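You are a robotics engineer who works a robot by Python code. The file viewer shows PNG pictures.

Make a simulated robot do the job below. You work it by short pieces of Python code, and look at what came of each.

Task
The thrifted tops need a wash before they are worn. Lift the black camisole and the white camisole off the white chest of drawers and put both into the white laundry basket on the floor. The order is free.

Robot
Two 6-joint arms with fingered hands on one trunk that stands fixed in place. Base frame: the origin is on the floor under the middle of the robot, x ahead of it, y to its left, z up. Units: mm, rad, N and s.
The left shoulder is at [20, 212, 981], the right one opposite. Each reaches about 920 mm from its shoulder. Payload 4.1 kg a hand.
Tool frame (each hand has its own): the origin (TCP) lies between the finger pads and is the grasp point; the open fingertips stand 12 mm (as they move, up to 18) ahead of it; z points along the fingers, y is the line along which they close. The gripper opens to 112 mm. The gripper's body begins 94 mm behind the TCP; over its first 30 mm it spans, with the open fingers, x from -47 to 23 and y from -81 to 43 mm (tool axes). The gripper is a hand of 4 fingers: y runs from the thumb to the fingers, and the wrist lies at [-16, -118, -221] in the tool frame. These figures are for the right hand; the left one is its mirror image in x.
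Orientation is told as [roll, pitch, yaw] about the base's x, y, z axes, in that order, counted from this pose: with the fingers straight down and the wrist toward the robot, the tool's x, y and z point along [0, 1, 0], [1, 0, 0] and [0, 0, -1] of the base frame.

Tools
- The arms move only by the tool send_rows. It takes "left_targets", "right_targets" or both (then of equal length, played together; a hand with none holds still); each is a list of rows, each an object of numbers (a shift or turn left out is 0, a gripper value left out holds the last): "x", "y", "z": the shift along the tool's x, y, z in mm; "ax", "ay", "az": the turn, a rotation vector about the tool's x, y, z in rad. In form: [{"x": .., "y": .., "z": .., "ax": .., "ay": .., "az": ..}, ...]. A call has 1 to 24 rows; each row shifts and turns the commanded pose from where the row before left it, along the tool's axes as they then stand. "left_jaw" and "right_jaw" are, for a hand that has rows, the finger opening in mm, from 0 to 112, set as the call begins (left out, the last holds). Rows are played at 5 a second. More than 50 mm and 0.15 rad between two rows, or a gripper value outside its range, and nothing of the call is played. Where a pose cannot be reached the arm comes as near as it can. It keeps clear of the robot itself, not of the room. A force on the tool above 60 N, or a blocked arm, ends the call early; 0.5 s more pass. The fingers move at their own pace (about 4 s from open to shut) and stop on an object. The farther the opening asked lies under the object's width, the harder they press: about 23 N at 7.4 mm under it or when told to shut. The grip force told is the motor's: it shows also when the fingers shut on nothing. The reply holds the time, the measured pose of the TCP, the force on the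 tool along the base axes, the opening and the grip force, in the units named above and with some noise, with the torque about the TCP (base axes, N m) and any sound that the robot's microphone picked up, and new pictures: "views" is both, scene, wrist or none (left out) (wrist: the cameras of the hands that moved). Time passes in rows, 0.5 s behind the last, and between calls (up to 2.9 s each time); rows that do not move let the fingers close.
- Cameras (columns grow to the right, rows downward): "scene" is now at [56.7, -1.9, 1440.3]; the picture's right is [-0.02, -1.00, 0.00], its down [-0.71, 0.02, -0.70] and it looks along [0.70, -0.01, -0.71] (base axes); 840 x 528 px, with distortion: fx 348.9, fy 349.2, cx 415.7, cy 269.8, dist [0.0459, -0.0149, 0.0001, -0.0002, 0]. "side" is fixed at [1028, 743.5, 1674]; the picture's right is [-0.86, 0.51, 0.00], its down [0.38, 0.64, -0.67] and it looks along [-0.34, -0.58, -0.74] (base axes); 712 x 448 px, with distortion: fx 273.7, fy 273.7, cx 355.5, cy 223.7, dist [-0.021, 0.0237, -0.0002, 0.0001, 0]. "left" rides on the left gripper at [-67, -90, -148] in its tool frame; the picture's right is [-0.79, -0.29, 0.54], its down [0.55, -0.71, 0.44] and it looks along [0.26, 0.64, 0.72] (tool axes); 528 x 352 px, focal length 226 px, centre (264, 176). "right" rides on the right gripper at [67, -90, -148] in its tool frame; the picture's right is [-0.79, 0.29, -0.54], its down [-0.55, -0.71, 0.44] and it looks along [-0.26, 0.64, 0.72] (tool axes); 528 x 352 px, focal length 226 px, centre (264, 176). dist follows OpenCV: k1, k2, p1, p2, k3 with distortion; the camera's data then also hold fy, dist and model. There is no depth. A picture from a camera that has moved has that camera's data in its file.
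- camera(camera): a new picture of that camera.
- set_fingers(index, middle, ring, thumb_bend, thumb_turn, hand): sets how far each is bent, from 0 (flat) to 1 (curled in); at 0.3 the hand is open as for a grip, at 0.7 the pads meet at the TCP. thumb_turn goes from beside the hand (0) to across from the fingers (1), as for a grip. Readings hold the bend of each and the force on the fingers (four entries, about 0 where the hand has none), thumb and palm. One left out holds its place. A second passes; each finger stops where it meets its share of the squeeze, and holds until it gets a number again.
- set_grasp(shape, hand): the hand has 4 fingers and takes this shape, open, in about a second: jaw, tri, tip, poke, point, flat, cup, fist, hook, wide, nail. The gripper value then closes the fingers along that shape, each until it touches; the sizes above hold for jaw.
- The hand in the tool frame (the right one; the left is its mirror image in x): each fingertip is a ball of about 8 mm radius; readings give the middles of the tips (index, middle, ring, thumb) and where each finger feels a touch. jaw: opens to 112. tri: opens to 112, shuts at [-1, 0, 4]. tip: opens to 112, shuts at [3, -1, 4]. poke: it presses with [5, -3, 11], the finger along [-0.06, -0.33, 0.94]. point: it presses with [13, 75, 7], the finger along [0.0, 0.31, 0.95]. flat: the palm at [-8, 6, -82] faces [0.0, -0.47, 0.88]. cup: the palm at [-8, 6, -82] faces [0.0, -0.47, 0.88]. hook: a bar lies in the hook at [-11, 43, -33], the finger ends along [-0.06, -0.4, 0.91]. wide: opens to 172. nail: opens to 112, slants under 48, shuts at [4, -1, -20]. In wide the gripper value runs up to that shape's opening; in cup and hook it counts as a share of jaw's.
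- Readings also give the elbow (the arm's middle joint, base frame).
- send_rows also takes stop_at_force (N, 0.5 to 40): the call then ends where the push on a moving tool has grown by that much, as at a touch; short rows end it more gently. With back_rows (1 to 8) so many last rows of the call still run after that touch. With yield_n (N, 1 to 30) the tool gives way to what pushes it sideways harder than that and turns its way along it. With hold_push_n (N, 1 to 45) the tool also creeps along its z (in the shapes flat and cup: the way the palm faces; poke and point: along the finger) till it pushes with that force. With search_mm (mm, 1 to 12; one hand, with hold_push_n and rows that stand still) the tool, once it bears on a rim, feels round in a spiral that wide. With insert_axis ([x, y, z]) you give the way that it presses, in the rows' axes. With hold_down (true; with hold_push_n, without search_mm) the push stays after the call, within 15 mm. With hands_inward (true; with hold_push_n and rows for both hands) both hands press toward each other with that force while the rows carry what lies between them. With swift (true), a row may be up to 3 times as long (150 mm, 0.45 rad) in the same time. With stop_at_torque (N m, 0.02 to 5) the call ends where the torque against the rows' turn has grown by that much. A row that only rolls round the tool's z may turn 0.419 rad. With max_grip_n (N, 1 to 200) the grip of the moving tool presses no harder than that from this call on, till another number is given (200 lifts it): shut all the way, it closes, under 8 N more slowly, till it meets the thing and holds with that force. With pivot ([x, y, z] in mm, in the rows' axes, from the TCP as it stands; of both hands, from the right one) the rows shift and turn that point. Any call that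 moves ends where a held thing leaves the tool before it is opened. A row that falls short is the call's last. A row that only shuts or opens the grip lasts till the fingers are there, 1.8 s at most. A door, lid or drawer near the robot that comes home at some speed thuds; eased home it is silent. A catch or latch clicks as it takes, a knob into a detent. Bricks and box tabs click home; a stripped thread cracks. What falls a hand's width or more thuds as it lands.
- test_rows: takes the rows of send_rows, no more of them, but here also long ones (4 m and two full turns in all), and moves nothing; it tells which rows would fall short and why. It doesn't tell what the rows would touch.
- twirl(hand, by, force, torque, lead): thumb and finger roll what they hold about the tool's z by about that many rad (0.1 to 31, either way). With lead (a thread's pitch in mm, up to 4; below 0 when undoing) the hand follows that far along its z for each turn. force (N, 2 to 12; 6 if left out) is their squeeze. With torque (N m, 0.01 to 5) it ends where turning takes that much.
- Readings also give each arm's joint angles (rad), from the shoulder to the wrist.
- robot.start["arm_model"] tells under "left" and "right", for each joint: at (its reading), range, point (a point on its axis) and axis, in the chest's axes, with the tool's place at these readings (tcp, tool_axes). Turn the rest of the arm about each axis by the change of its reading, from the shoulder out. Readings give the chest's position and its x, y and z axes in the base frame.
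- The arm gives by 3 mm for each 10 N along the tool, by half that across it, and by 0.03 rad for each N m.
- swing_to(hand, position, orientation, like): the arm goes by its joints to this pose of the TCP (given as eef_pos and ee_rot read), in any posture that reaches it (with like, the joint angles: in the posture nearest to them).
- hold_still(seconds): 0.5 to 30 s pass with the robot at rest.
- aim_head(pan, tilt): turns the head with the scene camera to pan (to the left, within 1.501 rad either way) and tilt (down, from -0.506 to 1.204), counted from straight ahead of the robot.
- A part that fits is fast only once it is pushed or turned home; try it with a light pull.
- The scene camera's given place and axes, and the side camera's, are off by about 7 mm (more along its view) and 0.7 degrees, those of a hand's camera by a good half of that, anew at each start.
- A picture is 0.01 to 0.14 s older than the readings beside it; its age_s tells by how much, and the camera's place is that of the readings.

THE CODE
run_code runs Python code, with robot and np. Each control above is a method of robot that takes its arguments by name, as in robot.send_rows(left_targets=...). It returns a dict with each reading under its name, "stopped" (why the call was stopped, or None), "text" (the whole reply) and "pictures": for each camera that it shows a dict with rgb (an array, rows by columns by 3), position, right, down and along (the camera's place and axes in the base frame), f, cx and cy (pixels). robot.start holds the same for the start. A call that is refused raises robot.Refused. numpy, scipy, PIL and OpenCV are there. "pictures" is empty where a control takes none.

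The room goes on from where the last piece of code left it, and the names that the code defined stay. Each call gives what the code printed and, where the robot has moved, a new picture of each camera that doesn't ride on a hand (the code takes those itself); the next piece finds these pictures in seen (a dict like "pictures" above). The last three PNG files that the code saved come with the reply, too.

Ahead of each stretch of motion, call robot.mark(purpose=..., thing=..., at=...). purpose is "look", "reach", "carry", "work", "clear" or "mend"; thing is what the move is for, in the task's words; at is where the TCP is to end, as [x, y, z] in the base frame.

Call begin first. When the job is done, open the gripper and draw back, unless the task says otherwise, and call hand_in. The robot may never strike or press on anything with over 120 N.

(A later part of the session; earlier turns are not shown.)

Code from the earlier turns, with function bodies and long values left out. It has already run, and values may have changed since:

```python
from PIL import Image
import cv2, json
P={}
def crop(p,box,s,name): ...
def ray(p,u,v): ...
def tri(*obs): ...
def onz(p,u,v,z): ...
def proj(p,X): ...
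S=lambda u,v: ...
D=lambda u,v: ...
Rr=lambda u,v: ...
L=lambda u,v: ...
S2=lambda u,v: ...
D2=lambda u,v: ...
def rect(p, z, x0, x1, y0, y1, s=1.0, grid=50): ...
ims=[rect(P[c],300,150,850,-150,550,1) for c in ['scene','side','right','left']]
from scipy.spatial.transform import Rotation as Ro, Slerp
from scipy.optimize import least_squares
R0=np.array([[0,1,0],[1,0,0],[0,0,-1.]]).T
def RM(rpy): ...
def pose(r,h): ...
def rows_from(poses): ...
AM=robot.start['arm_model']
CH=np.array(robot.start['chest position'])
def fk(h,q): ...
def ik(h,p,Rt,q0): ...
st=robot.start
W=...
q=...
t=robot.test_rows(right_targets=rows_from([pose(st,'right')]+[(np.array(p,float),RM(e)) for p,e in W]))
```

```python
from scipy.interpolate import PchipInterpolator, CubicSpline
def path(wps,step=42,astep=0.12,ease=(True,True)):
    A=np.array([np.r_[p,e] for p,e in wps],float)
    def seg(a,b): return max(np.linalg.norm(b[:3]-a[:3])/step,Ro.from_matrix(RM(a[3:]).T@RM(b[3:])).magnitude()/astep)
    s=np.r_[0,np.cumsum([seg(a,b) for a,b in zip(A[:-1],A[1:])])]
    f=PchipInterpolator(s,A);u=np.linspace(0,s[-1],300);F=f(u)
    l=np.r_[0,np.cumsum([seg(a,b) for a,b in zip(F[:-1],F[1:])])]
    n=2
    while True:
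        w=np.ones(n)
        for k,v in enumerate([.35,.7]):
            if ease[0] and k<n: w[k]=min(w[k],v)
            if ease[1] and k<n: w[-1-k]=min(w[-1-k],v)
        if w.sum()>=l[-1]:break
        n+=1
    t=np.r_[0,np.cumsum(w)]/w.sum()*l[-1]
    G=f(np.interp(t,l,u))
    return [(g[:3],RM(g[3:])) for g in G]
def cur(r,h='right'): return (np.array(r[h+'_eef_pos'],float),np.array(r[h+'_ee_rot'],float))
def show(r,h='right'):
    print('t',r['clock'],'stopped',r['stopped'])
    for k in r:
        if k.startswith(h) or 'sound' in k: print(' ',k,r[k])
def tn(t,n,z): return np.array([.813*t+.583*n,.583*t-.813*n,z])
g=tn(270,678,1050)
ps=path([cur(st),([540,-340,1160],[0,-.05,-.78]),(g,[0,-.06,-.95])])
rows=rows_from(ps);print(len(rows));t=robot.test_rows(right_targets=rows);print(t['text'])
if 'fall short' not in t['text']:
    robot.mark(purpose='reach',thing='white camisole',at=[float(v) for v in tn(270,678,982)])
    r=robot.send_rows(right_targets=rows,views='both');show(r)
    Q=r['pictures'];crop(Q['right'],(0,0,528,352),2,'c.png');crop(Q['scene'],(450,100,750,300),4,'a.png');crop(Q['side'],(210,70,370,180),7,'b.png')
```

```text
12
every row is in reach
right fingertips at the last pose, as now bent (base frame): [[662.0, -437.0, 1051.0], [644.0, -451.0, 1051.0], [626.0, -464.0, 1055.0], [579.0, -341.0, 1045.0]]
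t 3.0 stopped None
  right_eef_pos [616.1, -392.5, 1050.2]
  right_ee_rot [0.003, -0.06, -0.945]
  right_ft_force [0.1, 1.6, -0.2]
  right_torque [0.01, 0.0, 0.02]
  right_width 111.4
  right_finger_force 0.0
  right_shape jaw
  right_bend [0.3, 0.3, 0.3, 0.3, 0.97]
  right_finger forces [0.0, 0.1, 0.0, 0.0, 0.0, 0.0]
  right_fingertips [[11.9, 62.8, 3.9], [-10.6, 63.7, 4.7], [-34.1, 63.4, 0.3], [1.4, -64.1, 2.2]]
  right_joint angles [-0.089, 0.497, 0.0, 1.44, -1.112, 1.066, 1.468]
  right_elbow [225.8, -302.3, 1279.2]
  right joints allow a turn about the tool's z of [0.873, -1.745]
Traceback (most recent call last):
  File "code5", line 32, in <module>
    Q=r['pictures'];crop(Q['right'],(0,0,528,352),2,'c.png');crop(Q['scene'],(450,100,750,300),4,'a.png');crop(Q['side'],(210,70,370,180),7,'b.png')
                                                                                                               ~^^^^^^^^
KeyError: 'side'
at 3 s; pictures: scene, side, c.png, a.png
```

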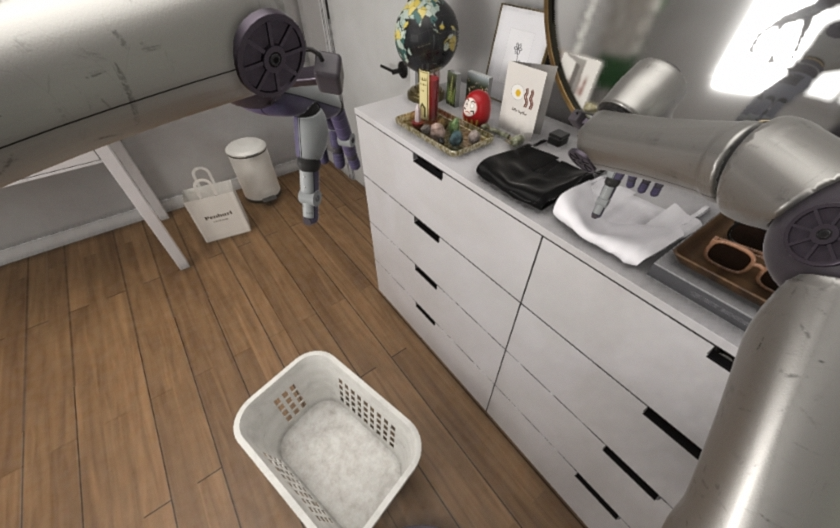

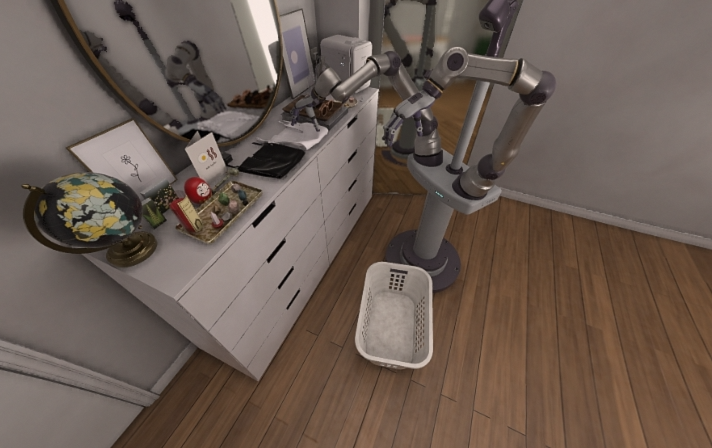

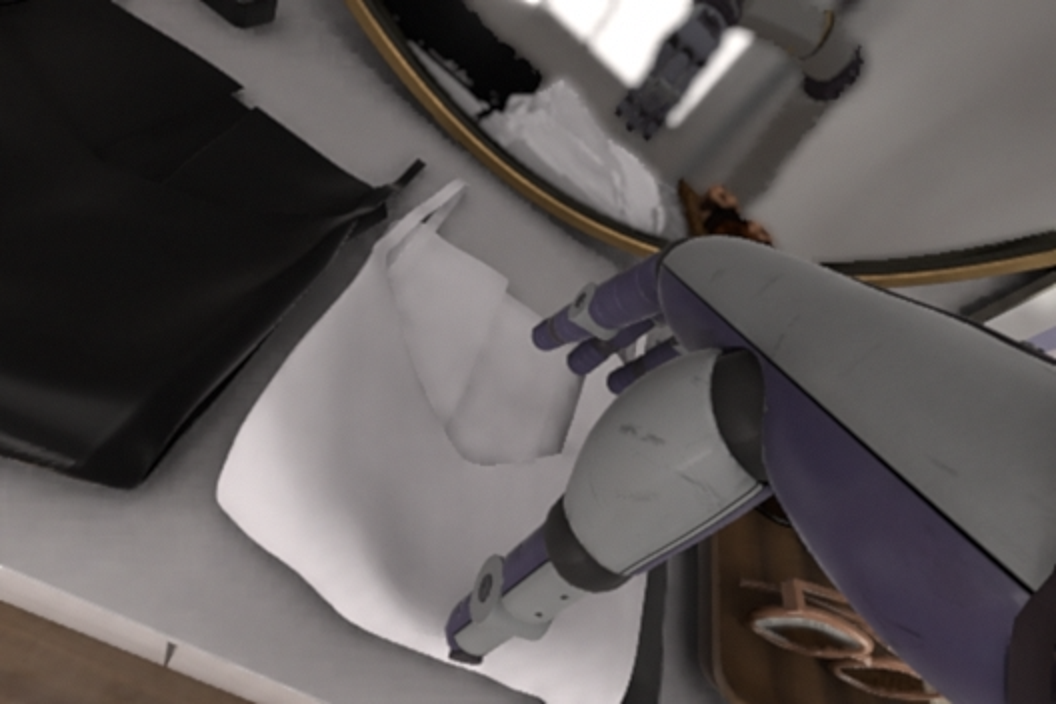

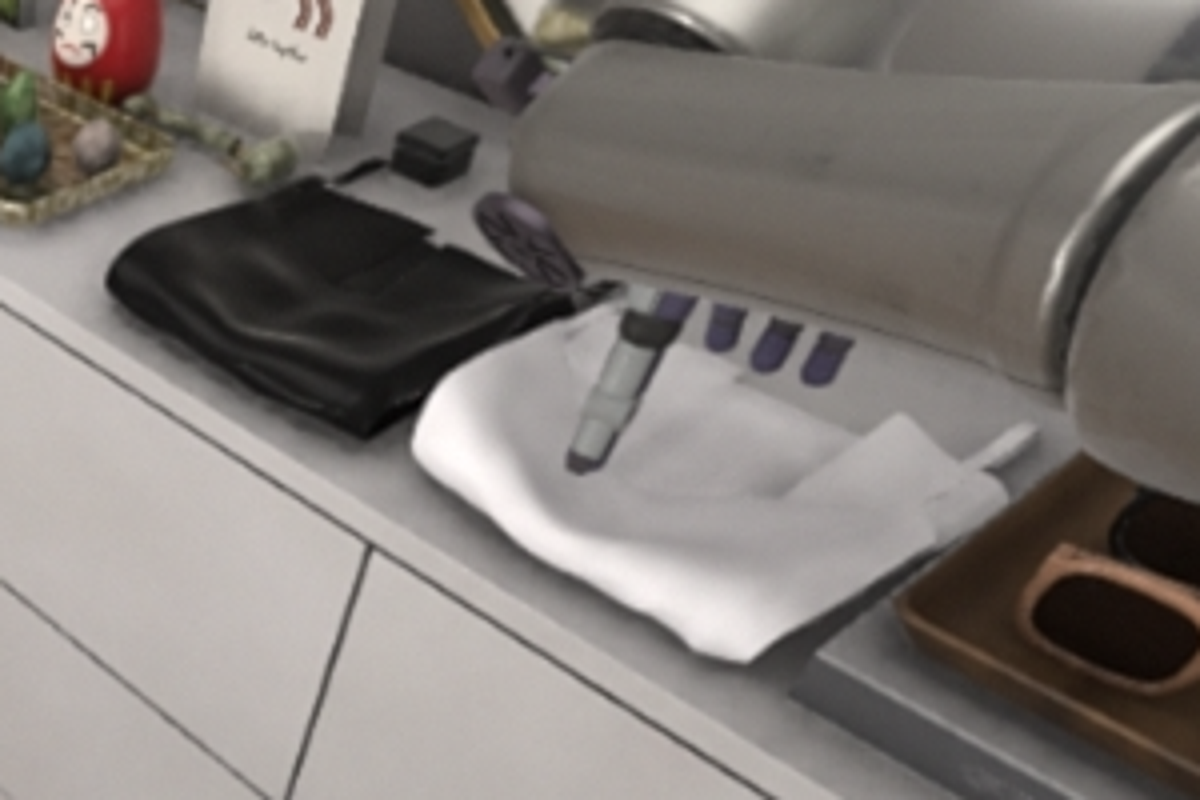

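```python
W2=lambda u,v:(Q['right'],(u+.5)/2-.5,(v+.5)/2-.5)
print('split',tri(W2(173,644),S(371,547),Rr(472,335),L(868,122)))
print('black notch',tri(W2(243,90),S(434,231),Rr(565,226),D(268,470)))
print('black strap',tri(W2(421,162),S(635,270),D(298,372)))
print('white strap',tri(W2(461,183),S(692,283),D(326,338)))
print('white notch',tri(W2(509,279),S(745,371)))
print('white corner',tri(W2(217,497),S(415,450),Rr(505,310),L(852,67)))
print('black corner',tri(W2(133,488),S(365,436),Rr(494,294),L(819,85)))
im=rect(Q['right'],975,450,950,-620,-120,2)
for x,y in [[662,-437],[644,-451],[626,-464],[579,-341]]:
    cv2.circle(im,(int((-120-y)*2),int((950-x)*2)),16,(255,0,0),1)
Image.fromarray(im).save('a.png')
for z in (965,975):
  for uv in [(0,565),(330,703),(350,622),(440,660)]:
    X=onz(*W2(*uv),z);print(z,uv,X,'t',.813*X[0]+.583*X[1],'n',.583*X[0]-.813*X[1])
```

```text
split (array([ 619.7, -278.9,  958. ]), [1.9, 5.2, 4.3, 6.5])
black notch (array([ 911.2, -397.5,  976.1]), [8.9, 9.5, 2.2, 1.9])
black strap (array([ 860.9, -508.5,  974.7]), [8.5, 8.4, 2.1])
white strap (array([ 833.2, -529.6,  981.4]), [8.1, 7.8, 2.1])
white notch (array([ 724.3, -504. ,  995.1]), [4.5, 4.5])
white corner (array([ 656.7, -303.5,  990.8]), [1.8, 6.7, 5.7, 6.7])
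black corner (array([ 672.4, -282.3,  989.1]), [2.8, 6.5, 5.6, 8.4])
965 (0, 565) [ 666.3 -246.8  965. ] t 397.8174999999999 n 589.1012999999999
965 (330, 703) [ 568.8 -314.9  965. ] t 278.8476999999999 n 587.6241
965 (350, 622) [ 589.7 -332.2  965. ] t 285.75350000000003 n 613.8737
965 (440, 660) [ 553.9 -359.1  965. ] t 240.96539999999993 n 614.872
975 (0, 565) [ 664. -248.  975.] t 395.248 n 588.736
975 (330, 703) [ 570.7 -313.   975. ] t 281.50010000000003 n 587.1871
975 (350, 622) [ 590.7 -329.6  975. ] t 288.08230000000003 n 612.3429000000001
975 (440, 660) [ 556.4 -355.3  975. ] t 245.21329999999998 n 613.2401
at 3 s; pictures: a.png
```

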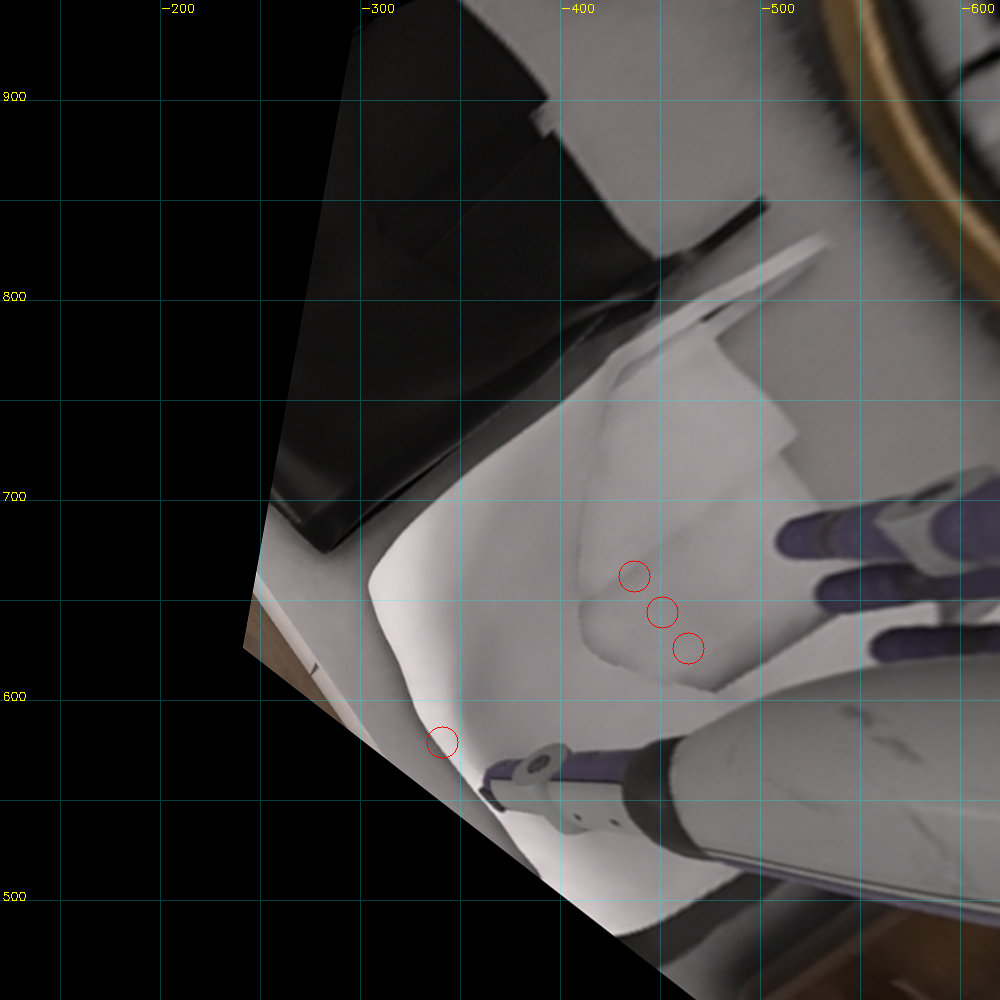

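```python
e=[0,-.06,-.95]
ps=[pose(r,'right')]+[(tn(272,n,z),RM(e)) for n,z in [(671,1030),(667,1010),(667,1000),(667,995),(667,990),(667,986),(667,982),(667,978),(667,974),(667,970)]]
r=robot.send_rows(right_targets=rows_from(ps),stop_at_force=4,views='both');show(r)
Q2=r['pictures'];crop(Q2['right'],(0,0,528,352),2,'c.png');crop(Q2['scene'],(450,100,750,300),4,'a.png')
```

```text
t 6.5 stopped stopped in row 8 (right hand): the force on the tool changed by as much as was asked; the commanded pose now lies on the row's line, as far along as the tool got
  right_eef_pos [609.7, -385.1, 988.7]
  right_ee_rot [-0.004, -0.053, -0.952]
  right_ft_force [-0.4, 0.1, 1.7]
  right_torque [0.08, 0.09, 0.0]
  right_width 112.0
  right_finger_force 0.1
  right_shape jaw
  right_bend [0.3, 0.3, 0.3, 0.3, 0.97]
  right_finger forces [0.1, 0.0, 0.1, 0.0, 2.0, 0.1]
  right_fingertips [[11.9, 62.8, 3.9], [-10.6, 63.7, 4.7], [-34.1, 63.4, 0.3], [0.3, -64.8, 2.5]]
  right_touch [None, None, None, [0.6, -65.0, 8.6]]
  right_joint angles [-0.051, 0.51, 0.0, 1.632, -1.229, 0.963, 1.672]
  right_elbow [234.2, -306.6, 1271.9]
  right joints allow a turn about the tool's z of [1.047, -0.698]
at 6 s; pictures: scene, side, c.png, a.png
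```

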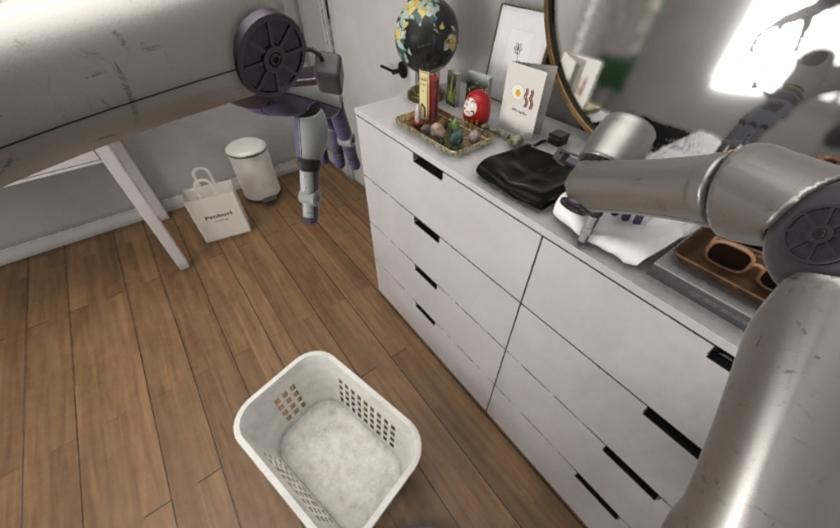

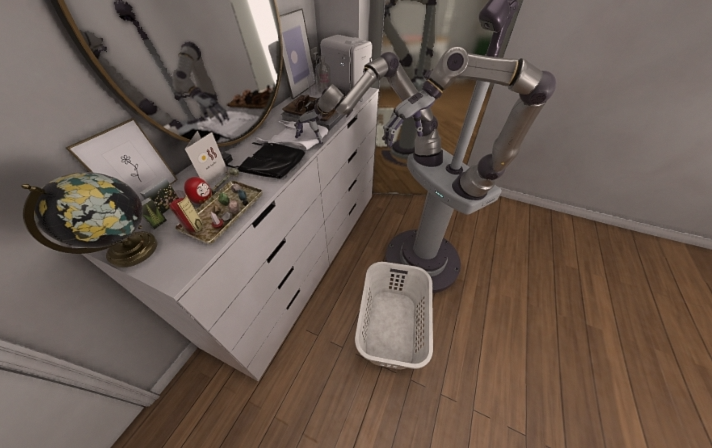

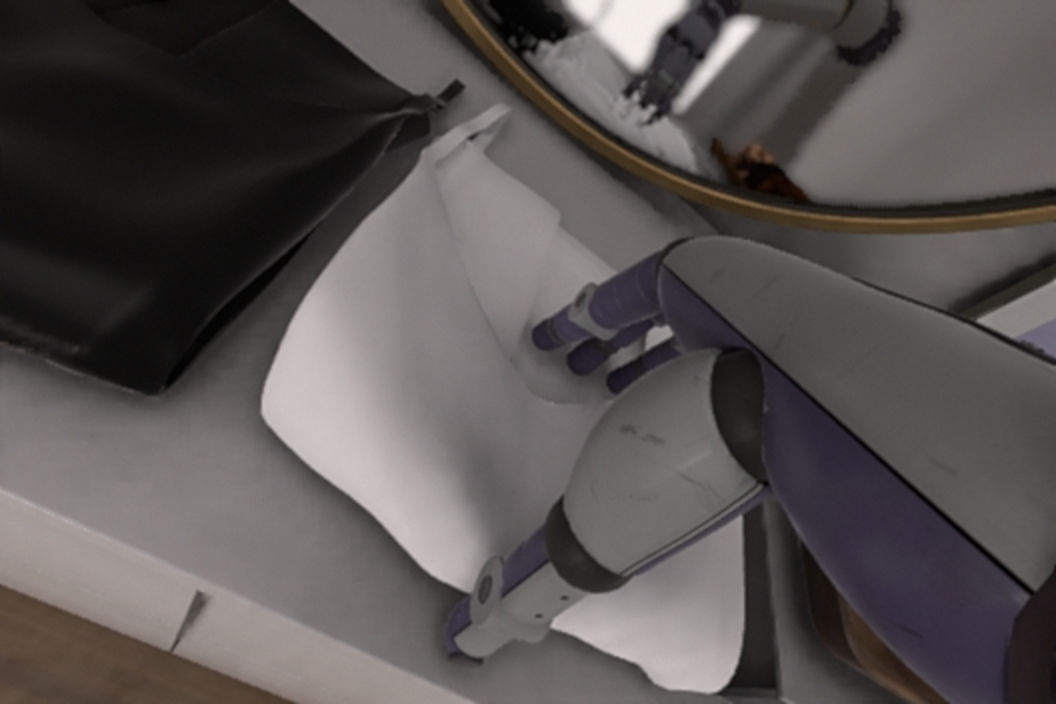

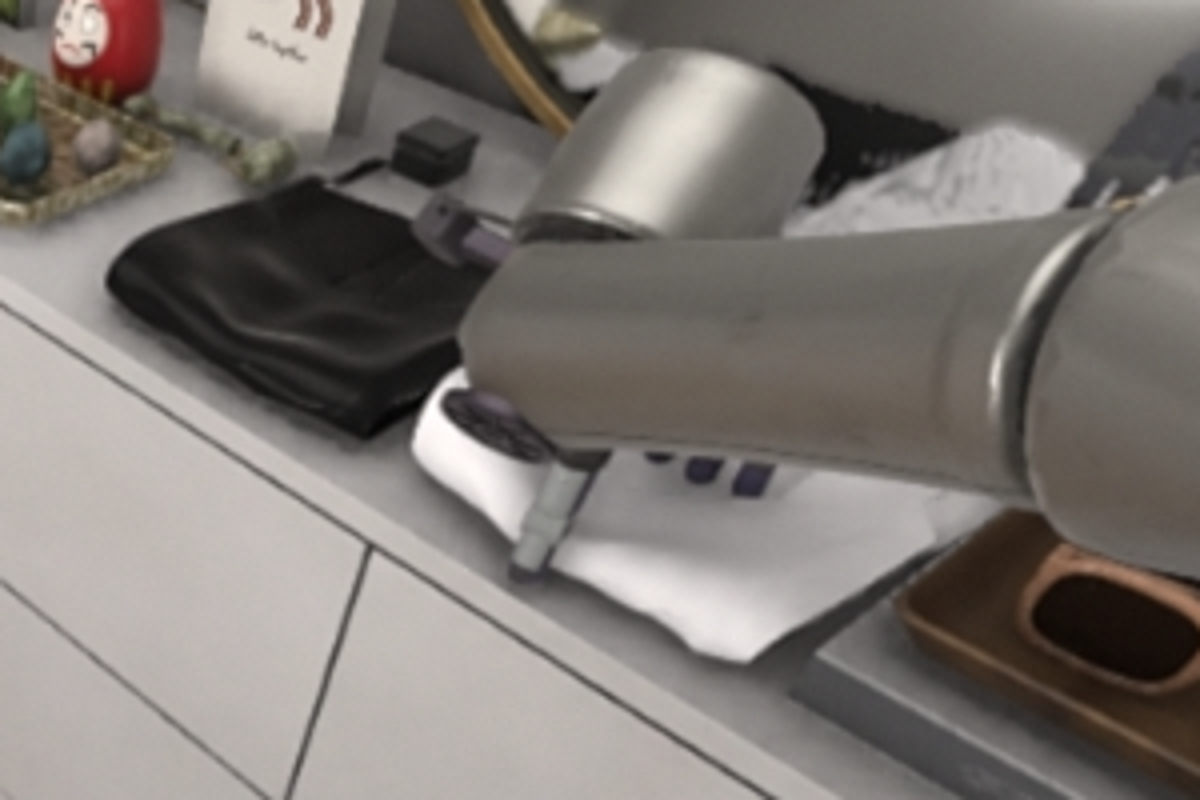

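```python
r=robot.send_rows(right_targets=[{'z':0}]*20,right_jaw=0,hold_push_n=3,views='both');show(r)
Q2=r['pictures'];crop(Q2['right'],(0,0,528,352),2,'c.png');crop(Q2['scene'],(450,100,750,300),4,'a.png')
```

```text
t 15.1 stopped None
  right_eef_pos [608.7, -384.3, 991.9]
  right_ee_rot [-0.005, -0.056, -0.949]
  right_ft_force [-0.8, 0.3, 3.1]
  right_mean force [-0.44, 0.88, 3.3]
  right_torque [-0.02, 0.04, -0.01]
  right_width 0.3
  right_finger_force 23.0
  right_shape jaw
  right_bend [0.71, 0.72, 0.72, 0.65, 1.0]
  right_finger forces [0.0, 0.1, 0.0, 0.1, 0.0, 0.0]
  right_fingertips [[6.0, -0.1, 4.0], [-11.2, 0.1, 3.8], [-28.0, 2.2, 0.8], [-0.2, -16.8, 4.0]]
  right_joint angles [-0.058, 0.506, 0.0, 1.632, -1.23, 0.97, 1.67]
  right_elbow [229.5, -307.1, 1273.9]
  right joints allow a turn about the tool's z of [1.047, -0.698]
at 15 s; pictures: scene, side, c.png, a.png
```

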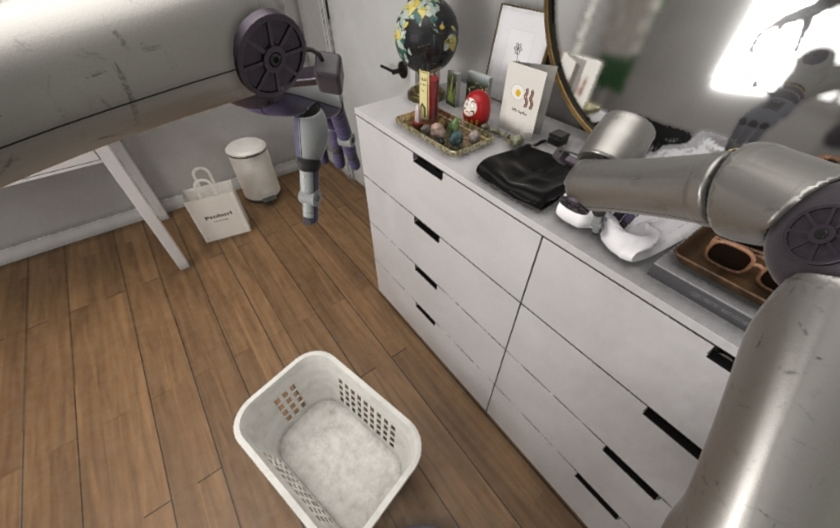

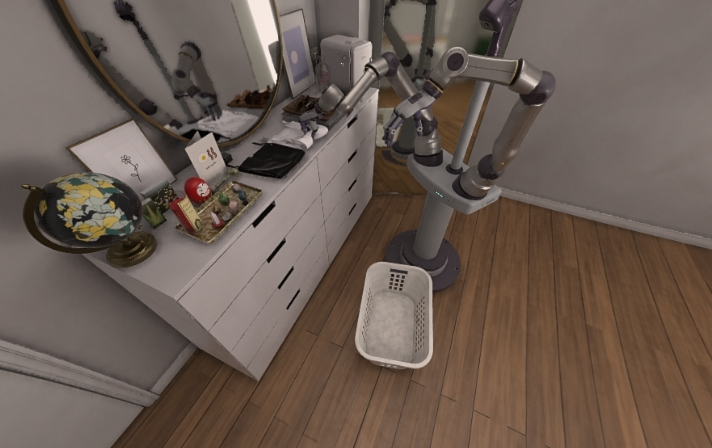

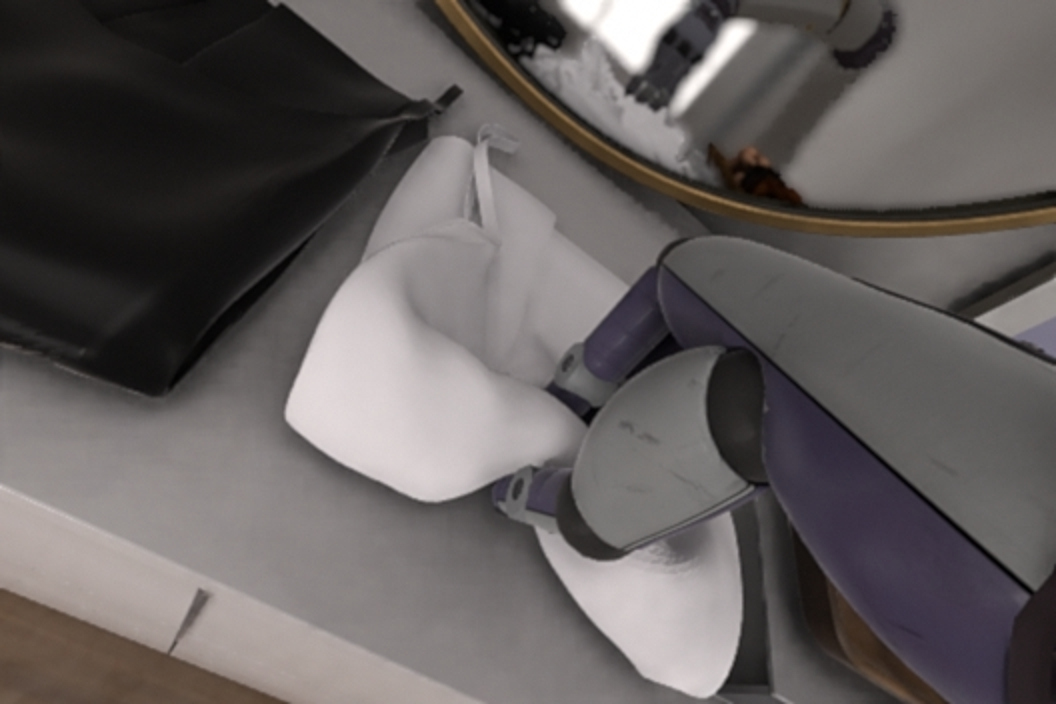

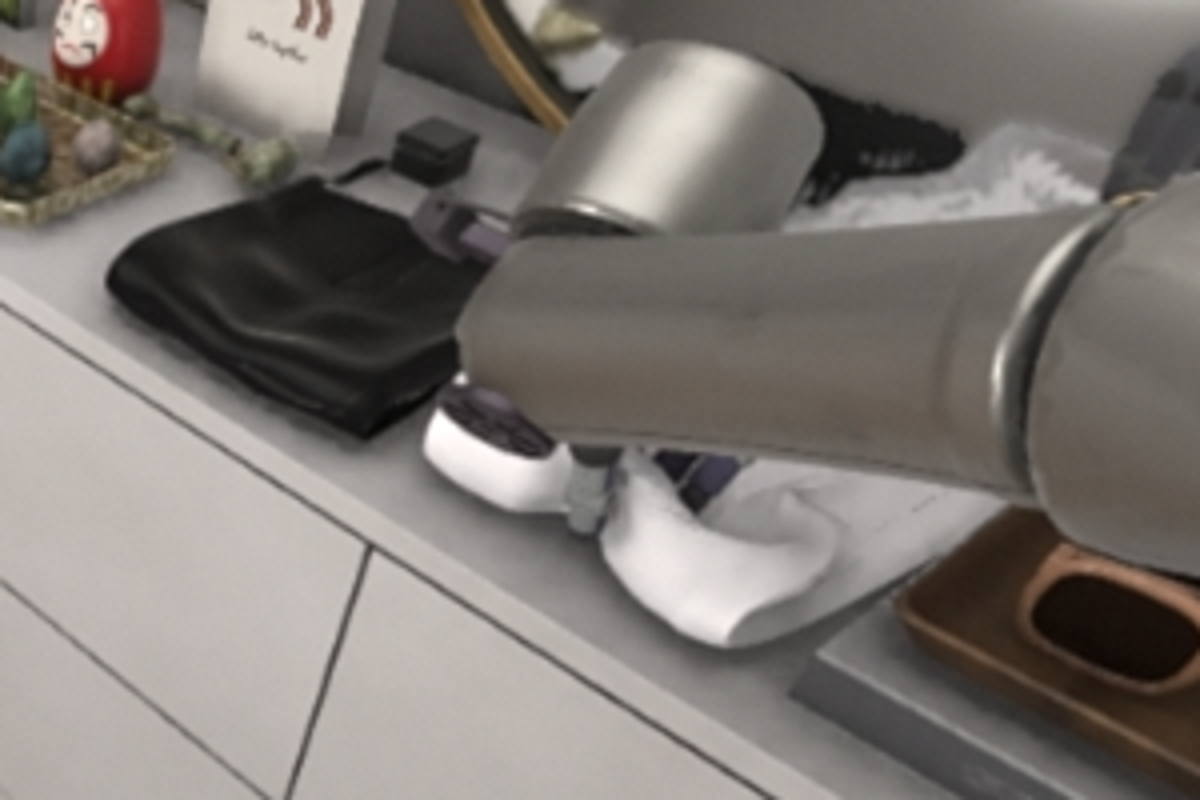

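```python
def cloud(h,q):
    p,Rt,pts=fk(h,q);out=[]
    sg=1 if h=='right' else -1
    def cap(a,b,rad):
        for s in np.linspace(0,1,8): out.append(np.r_[a+(b-a)*s,rad])
    cap(pts[1],pts[3],60);cap(pts[3],pts[4],55);cap(pts[4],pts[5],50);cap(pts[5],p+Rt@[-15*sg,-30,-110],48)
    cap(p+Rt@[-15*sg,-10,-90],p+Rt@[-10*sg,64,0],35);cap(p+Rt@[0,-50,-90],p+Rt@[0,-64,0],18);cap(p+Rt@[67*sg,-90,-148],p+Rt@[67*sg,-90,-148],25)
    return np.array(out)
CL=cloud('left',st['left_joint angles'])
def check(ps,q,every=2):
    for i,(p,Rt) in enumerate(ps):
        q,err=ik('right',p,Rt,q);C=cloud('right',q)
        d=(np.linalg.norm(C[:,None,:3]-CL[None,:,:3],axis=2)-C[:,None,3]-CL[None,:,3]).min()
        if i%every==0 or i==len(ps)-1: print(i,p.round(),q,'err',round(err,1),'left',round(d))
    return q
lift=[cur(r),([606,-380,1120],[0,-.15,-.92]),([585,-345,1270],[0,-.35,-.8])]
carry=[lift[-1],([510,-230,1275],[0,-.3,-.55]),([475,-130,1130],[0,-.2,-.4]),([470,-50,900],[0,-.15,-.3]),([470,130,740],[0,-.1,-.1]),([475,235,660],[0,0,.05])]
down=[carry[-1],([475,235,400],[0,0,.2])]
q=r['right_joint angles']
for w in (lift,carry,down):
    q=check(path(w),q);print()
print(robot.test_rows(right_targets=rows_from([(np.array(p,float),RM(e)) for p,e in lift+carry[1:]+down[1:]]))['text'])
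```

```text
0 [ 609. -384.  992.] [-0.05  0.51  0.    1.63 -1.23  0.97  1.66] err 0.0 left 286
2 [ 608. -384. 1034.] [-0.09  0.48  0.    1.56 -1.19  1.03  1.58] err 0.0 left 277
4 [ 606. -380. 1114.] [-0.17  0.44  0.    1.41 -1.15  1.15  1.43] err 0.0 left 264
6 [ 599. -369. 1193.] [-0.26  0.41  0.    1.27 -1.18  1.25  1.31] err 0.0 left 245
8 [ 588. -349. 1257.] [-0.36  0.37  0.    1.21 -1.23  1.3   1.23] err 0.0 left 229
9 [ 585. -345. 1270.] [-0.38  0.37  0.    1.19 -1.25  1.3   1.22] err 0.0 left 226

0 [ 585. -345. 1270.] [-0.38  0.37  0.    1.19 -1.25  1.3   1.22] err 0.0 left 226
2 [ 560. -310. 1273.] [-0.45  0.29  0.    1.33 -1.23  1.3   1.24] err 0.0 left 209
4 [ 516. -242. 1275.] [-0.62  0.19  0.    1.48 -1.18  1.33  1.26] err 0.0 left 154
6 [ 490. -182. 1235.] [-0.72  0.16  0.    1.67 -1.14  1.29  1.37] err 0.0 left 90
8 [ 478. -145. 1163.] [-0.73  0.15  0.    1.91 -1.16  1.17  1.56] err 0.0 left 70
10 [ 473. -113. 1088.] [-0.71  0.2   0.    2.12 -1.27  1.03  1.78] err 0.0 left 71
12 [ 471.  -90. 1010.] [-0.66  0.3   0.    2.29 -1.47  0.92  2.06] err 0.0 left 79
14 [470. -66. 932.] [-0.6   0.45  0.    2.39 -1.73  0.87  2.36] err 0.0 left 111
16 [470. -22. 863.] [-0.59  0.64  0.    2.38 -1.92  0.89  2.58] err 0.0 left 120
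18 [470.  39. 809.] [-0.64  0.84  0.    2.29 -1.99  0.89  2.69] err 0.0 left 114
20 [470. 104. 760.] [-0.7   1.03  0.    2.14 -2.    0.87  2.7 ] err 0.0 left 96
22 [471. 168. 710.] [-0.74  1.21  0.    1.94 -1.98  0.8   2.65] err 0.0 left 85
24 [474. 223. 668.] [-0.78  1.36  0.    1.71 -1.89  0.7   2.49] err 0.0 left 90
25 [475. 235. 660.] [-0.79  1.39  0.    1.65 -1.85  0.67  2.44] err 0.0 left 92

0 [475. 235. 660.] [-0.79  1.39  0.    1.65 -1.85  0.67  2.44] err 0.0 left 92
2 [475. 235. 622.] [-0.75  1.47  0.    1.61 -1.95  0.68  2.5 ] err 0.0 left 105
4 [475. 235. 548.] [-0.68  1.64  0.    1.48 -2.1   0.68  2.55] err 0.0 left 151
6 [475. 235. 475.] [-0.62  1.83  0.    1.29 -2.19  0.66  2.53] err 0.0 left 209
8 [475. 235. 413.] [-0.57  2.01  0.    1.04 -2.21  0.61  2.45] err 0.0 left 216
9 [475. 235. 400.] [-0.56  2.06  0.    0.98 -2.2   0.59  2.42] err 0.0 left 218

right hand would fall short: row 8 (row 8: joint 2 at its end (1 is at the shoulder); short by 5.0 mm and 0.0 rad; no clear posture reaches the last pose from here; it does with the tool turned by [0.506, 0.105, 0.0] rad about the base axes)
right fingertips at the last pose, as now bent (base frame): [[480.0, 240.0, 393.0], [483.0, 224.0, 393.0], [488.0, 207.0, 396.0], [464.0, 231.0, 393.0]]
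at 15 s; pictures: scene, side
```

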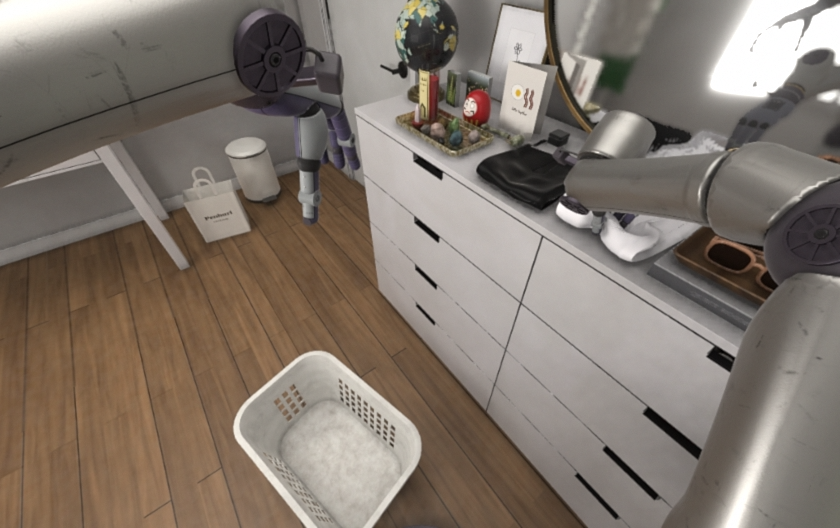

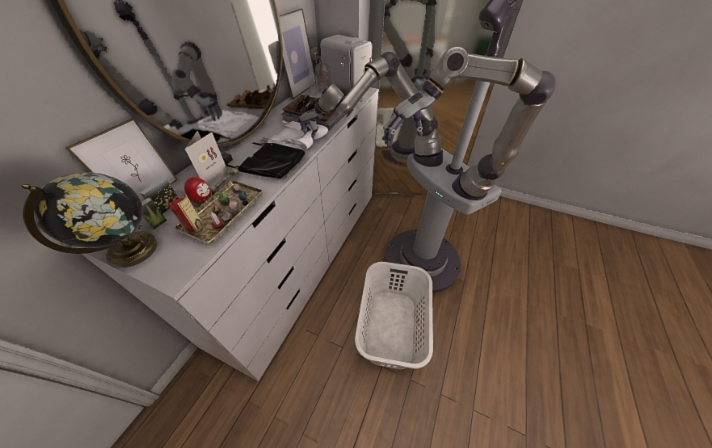

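```python
robot.mark(purpose='carry',thing='white camisole',at=[475,235,380])
r=robot.send_rows(right_targets=rows_from(path(lift,step=28)),views='both');show(r)
Q2=r['pictures'];crop(Q2['right'],(0,0,528,352),2,'c.png')
sd=robot.camera(camera='side')['pictures']['side'];crop(sd,(210,30,410,200),5,'b.png')
```

```text
t 18.0 stopped None
  right_eef_pos [585.5, -345.2, 1270.5]
  right_ee_rot [0.004, -0.357, -0.804]
  right_ft_force [-0.6, 0.1, 0.1]
  right_torque [0.03, 0.02, -0.02]
  right_width 0.3
  right_finger_force 23.1
  right_shape jaw
  right_bend [0.71, 0.72, 0.72, 0.66, 1.0]
  right_finger forces [0.1, 0.1, 0.1, 0.0, 0.1, 0.0]
  right_fingertips [[6.0, -0.1, 4.0], [-10.9, 0.6, 5.2], [-28.0, 2.2, 0.8], [0.2, -16.4, 3.8]]
  right_joint angles [-0.379, 0.365, 0.0, 1.208, -1.257, 1.302, 1.236]
  right_elbow [174.6, -267.7, 1315.6]
  right joints allow a turn about the tool's z of [0.524, -1.222]
at 18 s; pictures: scene, side, c.png, b.png
```

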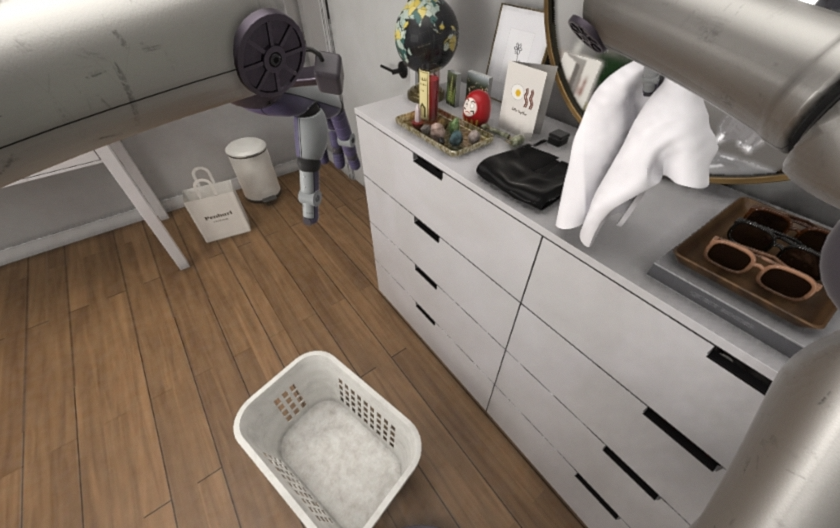

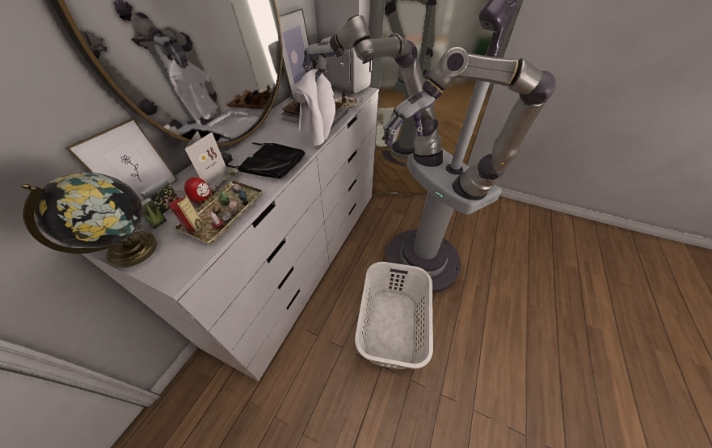

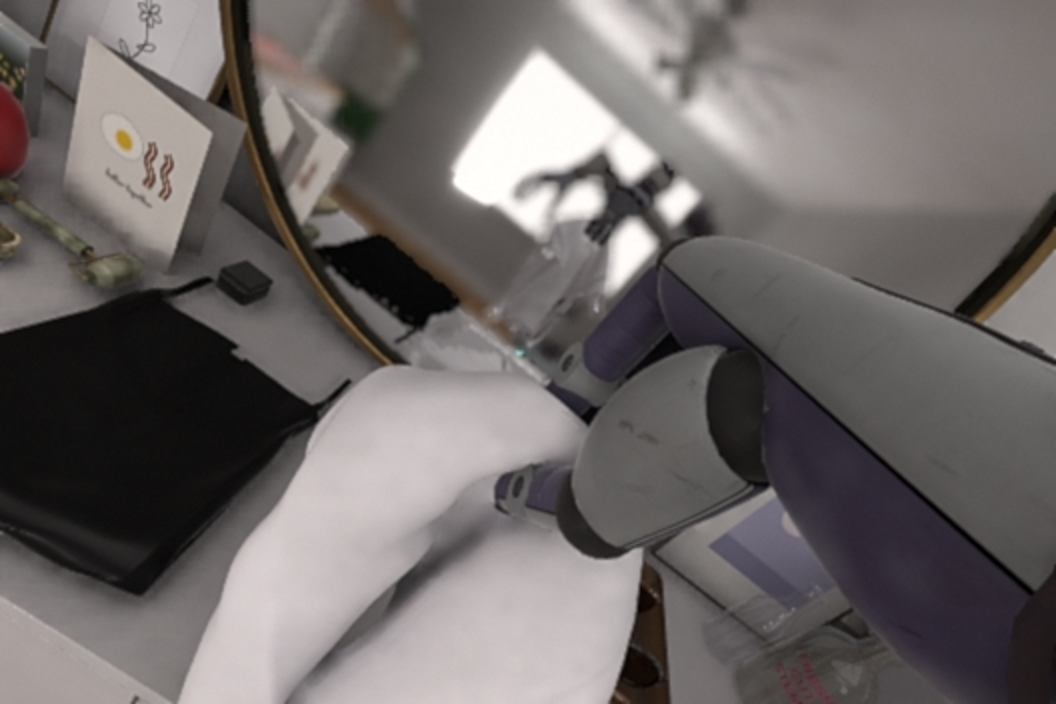

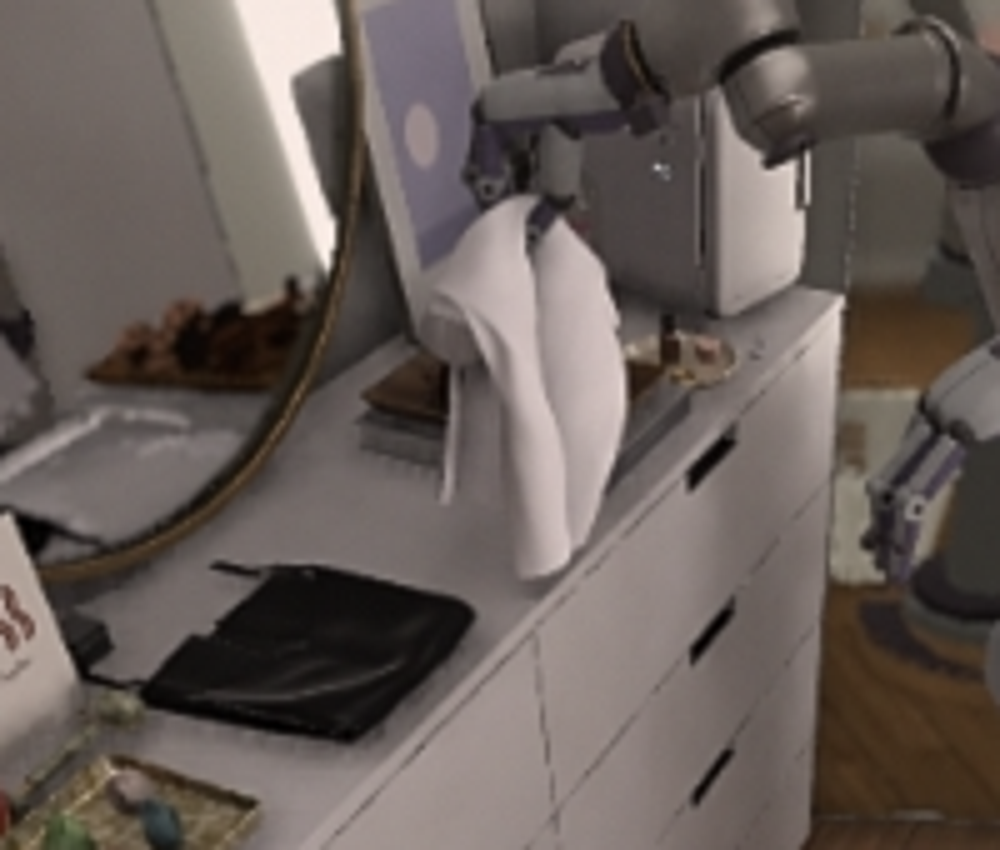

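```python
from scipy.optimize import minimize
q0=np.array([-0.57,2.01,0,1.04,-2.21,.61,2.45])
for xy in [(475,235),(450,215),(430,190)]:
    idx=[0,1,3,4,5,6]
    def Q_(x):
        q=np.zeros(7);q[idx]=x;return q
    s=minimize(lambda x:fk('right',Q_(x))[0][2]+40*(1+fk('right',Q_(x))[1][2,2]),q0[idx],bounds=[(-2,2),(-1,2.03),(.45,2.5),(-2.8,-1),(.3,1.9),(-2.9,2.9)],constraints={'type':'eq','fun':lambda x:(fk('right',Q_(x))[0][:2]-xy)/100},method='SLSQP')
    p,Rt,pts=fk('right',Q_(s.x));print(p,Ro.from_matrix(Rt@R0.T).as_euler('xyz'),s.x,pts[3],pts[5])
# basket rim height
for z in (250,265,280):
    print(z,[onz(*S2(*uv),z)[:2] for uv in [(470,122),(135,430),(886,510)]],[onz(*D2(*uv),z)[:2] for uv in [(170,735),(590,800),(245,205),(590,255)]])
print('floor',[onz(*S2(*uv),8)[:2] for uv in [(515,318),(322,520),(805,600)]],[onz(*D2(*uv),8)[:2] for uv in [(280,378),(490,418)]])
```

```text
[475.   235.   393.92] [0.28 0.16 0.09] [-0.41  2.03  0.97 -2.45  0.35  2.78] [311.37 -25.4  838.27] [398.17 150.68 618.06]
[450.   215.   374.86] [0.26 0.22 0.07] [-0.38  2.03  1.04 -2.45  0.36  2.79] [314.47 -32.44 835.7 ] [385.94 137.49 605.39]
[430.  190.  357.3] [0.24 0.29 0.02] [-0.34  2.03  1.1  -2.45  0.38  2.81] [319.12 -44.09 831.45] [377.74 119.4  592.96]
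250 [array([800.5, 365.7]), array([520. , 585.8]), array([441.5, -27.2])] [array([794.2, 370.3]), array([528.9, 584.8]), array([459.3, -38.8]), array([191. , 189.9])]
265 [array([791.1, 361. ]), array([514.1, 578.4]), array([436.6, -26.9])] [array([796.7, 374.3]), array([534.1, 586.4]), array([465.3, -30.6]), array([199.9, 195.8])]
280 [array([781.8, 356.4]), array([508.3, 571. ]), array([431.8, -26.6])] [array([799.2, 378.2]), array([539.4, 588.1]), array([471.3, -22.3]), array([208.7, 201.6])]
floor [array([715.4, 350.8]), array([525.6, 501.2]), array([445.7,  44.1])] [array([453.6,  43.2]), array([281.6, 201.2])]
at 18 s; pictures: none, as the robot has not moved
```

```python
carry=[cur(r),([510,-230,1272],[0,-.3,-.55]),([475,-135,1130],[0,-.2,-.4]),([470,-55,900],[0,-.12,-.3]),([460,115,730],[0.03,-.03,-.15]),([452,217,620],[0.08,0.05,-.05])]
down=[carry[-1],([452,217,380],[.24,.2,.06])]
ps=path(carry,step=45);print(len(ps)-1)
q=check(ps,r['right_joint angles'],3);check(path(down,step=30),q,3)
t=robot.test_rows(right_targets=rows_from([(np.array(p,float),RM(e)) for p,e in carry+down[1:]]));print(t['text'])
if 'fall short' not in t['text'] and len(ps)<=25:
    r=robot.send_rows(right_targets=rows_from(ps),views='both');show(r)
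    Q2=r['pictures'];crop(Q2['right'],(0,0,528,352),2,'c.png')
    sd=robot.camera(camera='side')['pictures']['side'];crop(sd,(300,150,500,390),4,'b.png')
```

```text
24
0 [ 586. -345. 1270.] [-0.38  0.36  0.    1.2  -1.26  1.3   1.23] err 0.0 left 225
3 [ 534. -273. 1272.] [-0.54  0.22  0.    1.45 -1.21  1.3   1.27] err 0.0 left 184
6 [ 487. -177. 1221.] [-0.72  0.15  0.    1.73 -1.14  1.26  1.41] err 0.0 left 85
9 [ 474. -124. 1103.] [-0.71  0.18  0.    2.08 -1.24  1.05  1.72] err 0.0 left 74
12 [472. -86. 979.] [-0.62  0.34  0.    2.33 -1.55  0.87  2.14] err 0.0 left 92
15 [469. -30. 864.] [-0.57  0.62  0.    2.38 -1.89  0.85  2.54] err 0.0 left 120
18 [463.  65. 776.] [-0.65  0.93  0.    2.23 -1.98  0.83  2.71] err 0.0 left 110
21 [457. 157. 685.] [-0.71  1.22  0.    1.97 -2.02  0.76  2.75] err 0.0 left 93
24 [452. 217. 620.] [-0.73  1.42  0.    1.74 -2.02  0.67  2.73] err 0.0 left 99
0 [452. 217. 620.] [-0.73  1.42  0.    1.74 -2.02  0.67  2.73] err 0.0 left 99
3 [452. 217. 559.] [-0.65  1.55  0.    1.64 -2.18  0.64  2.81] err 0.0 left 133
6 [452. 217. 470.] [-0.52  1.76  0.    1.42 -2.36  0.56  2.86] err 0.0 left 212
9 [452. 217. 390.] [-0.42  1.99  0.    1.11 -2.43  0.42  2.8 ] err 0.0 left 247
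10 [452. 217. 380.] [-0.4   2.02  0.    1.06 -2.42  0.4   2.78] err 0.0 left 249
every row is in reach
right fingertips at the last pose, as now bent (base frame): [[448.0, 226.0, 377.0], [449.0, 209.0, 372.0], [451.0, 192.0, 372.0], [433.0, 219.0, 379.0]]
t 26.1 stopped None
  right_eef_pos [450.7, 218.1, 620.2]
  right_ee_rot [0.08, 0.054, -0.056]
  right_ft_force [0.1, -0.3, -1.1]
  right_torque [-0.03, 0.01, -0.05]
  right_width 0.3
  right_finger_force 22.8
  right_shape jaw
  right_bend [0.71, 0.72, 0.72, 0.66, 1.0]
  right_finger forces [0.0, 0.0, 0.0, 0.1, 0.0, 0.0]
  right_fingertips [[6.0, -0.1, 4.0], [-10.7, 0.2, 4.0], [-28.0, 2.2, 0.8], [0.7, -16.0, 4.1]]
  right_joint angles [-0.742, 1.428, 0.0, 1.735, -1.998, 0.67, 2.723]
  right_elbow [292.8, 14.7, 1082.0]
  right joints allow a turn about the tool's z of [1.222, -0.524]
at 26 s; pictures: scene, side, c.png, b.png
```

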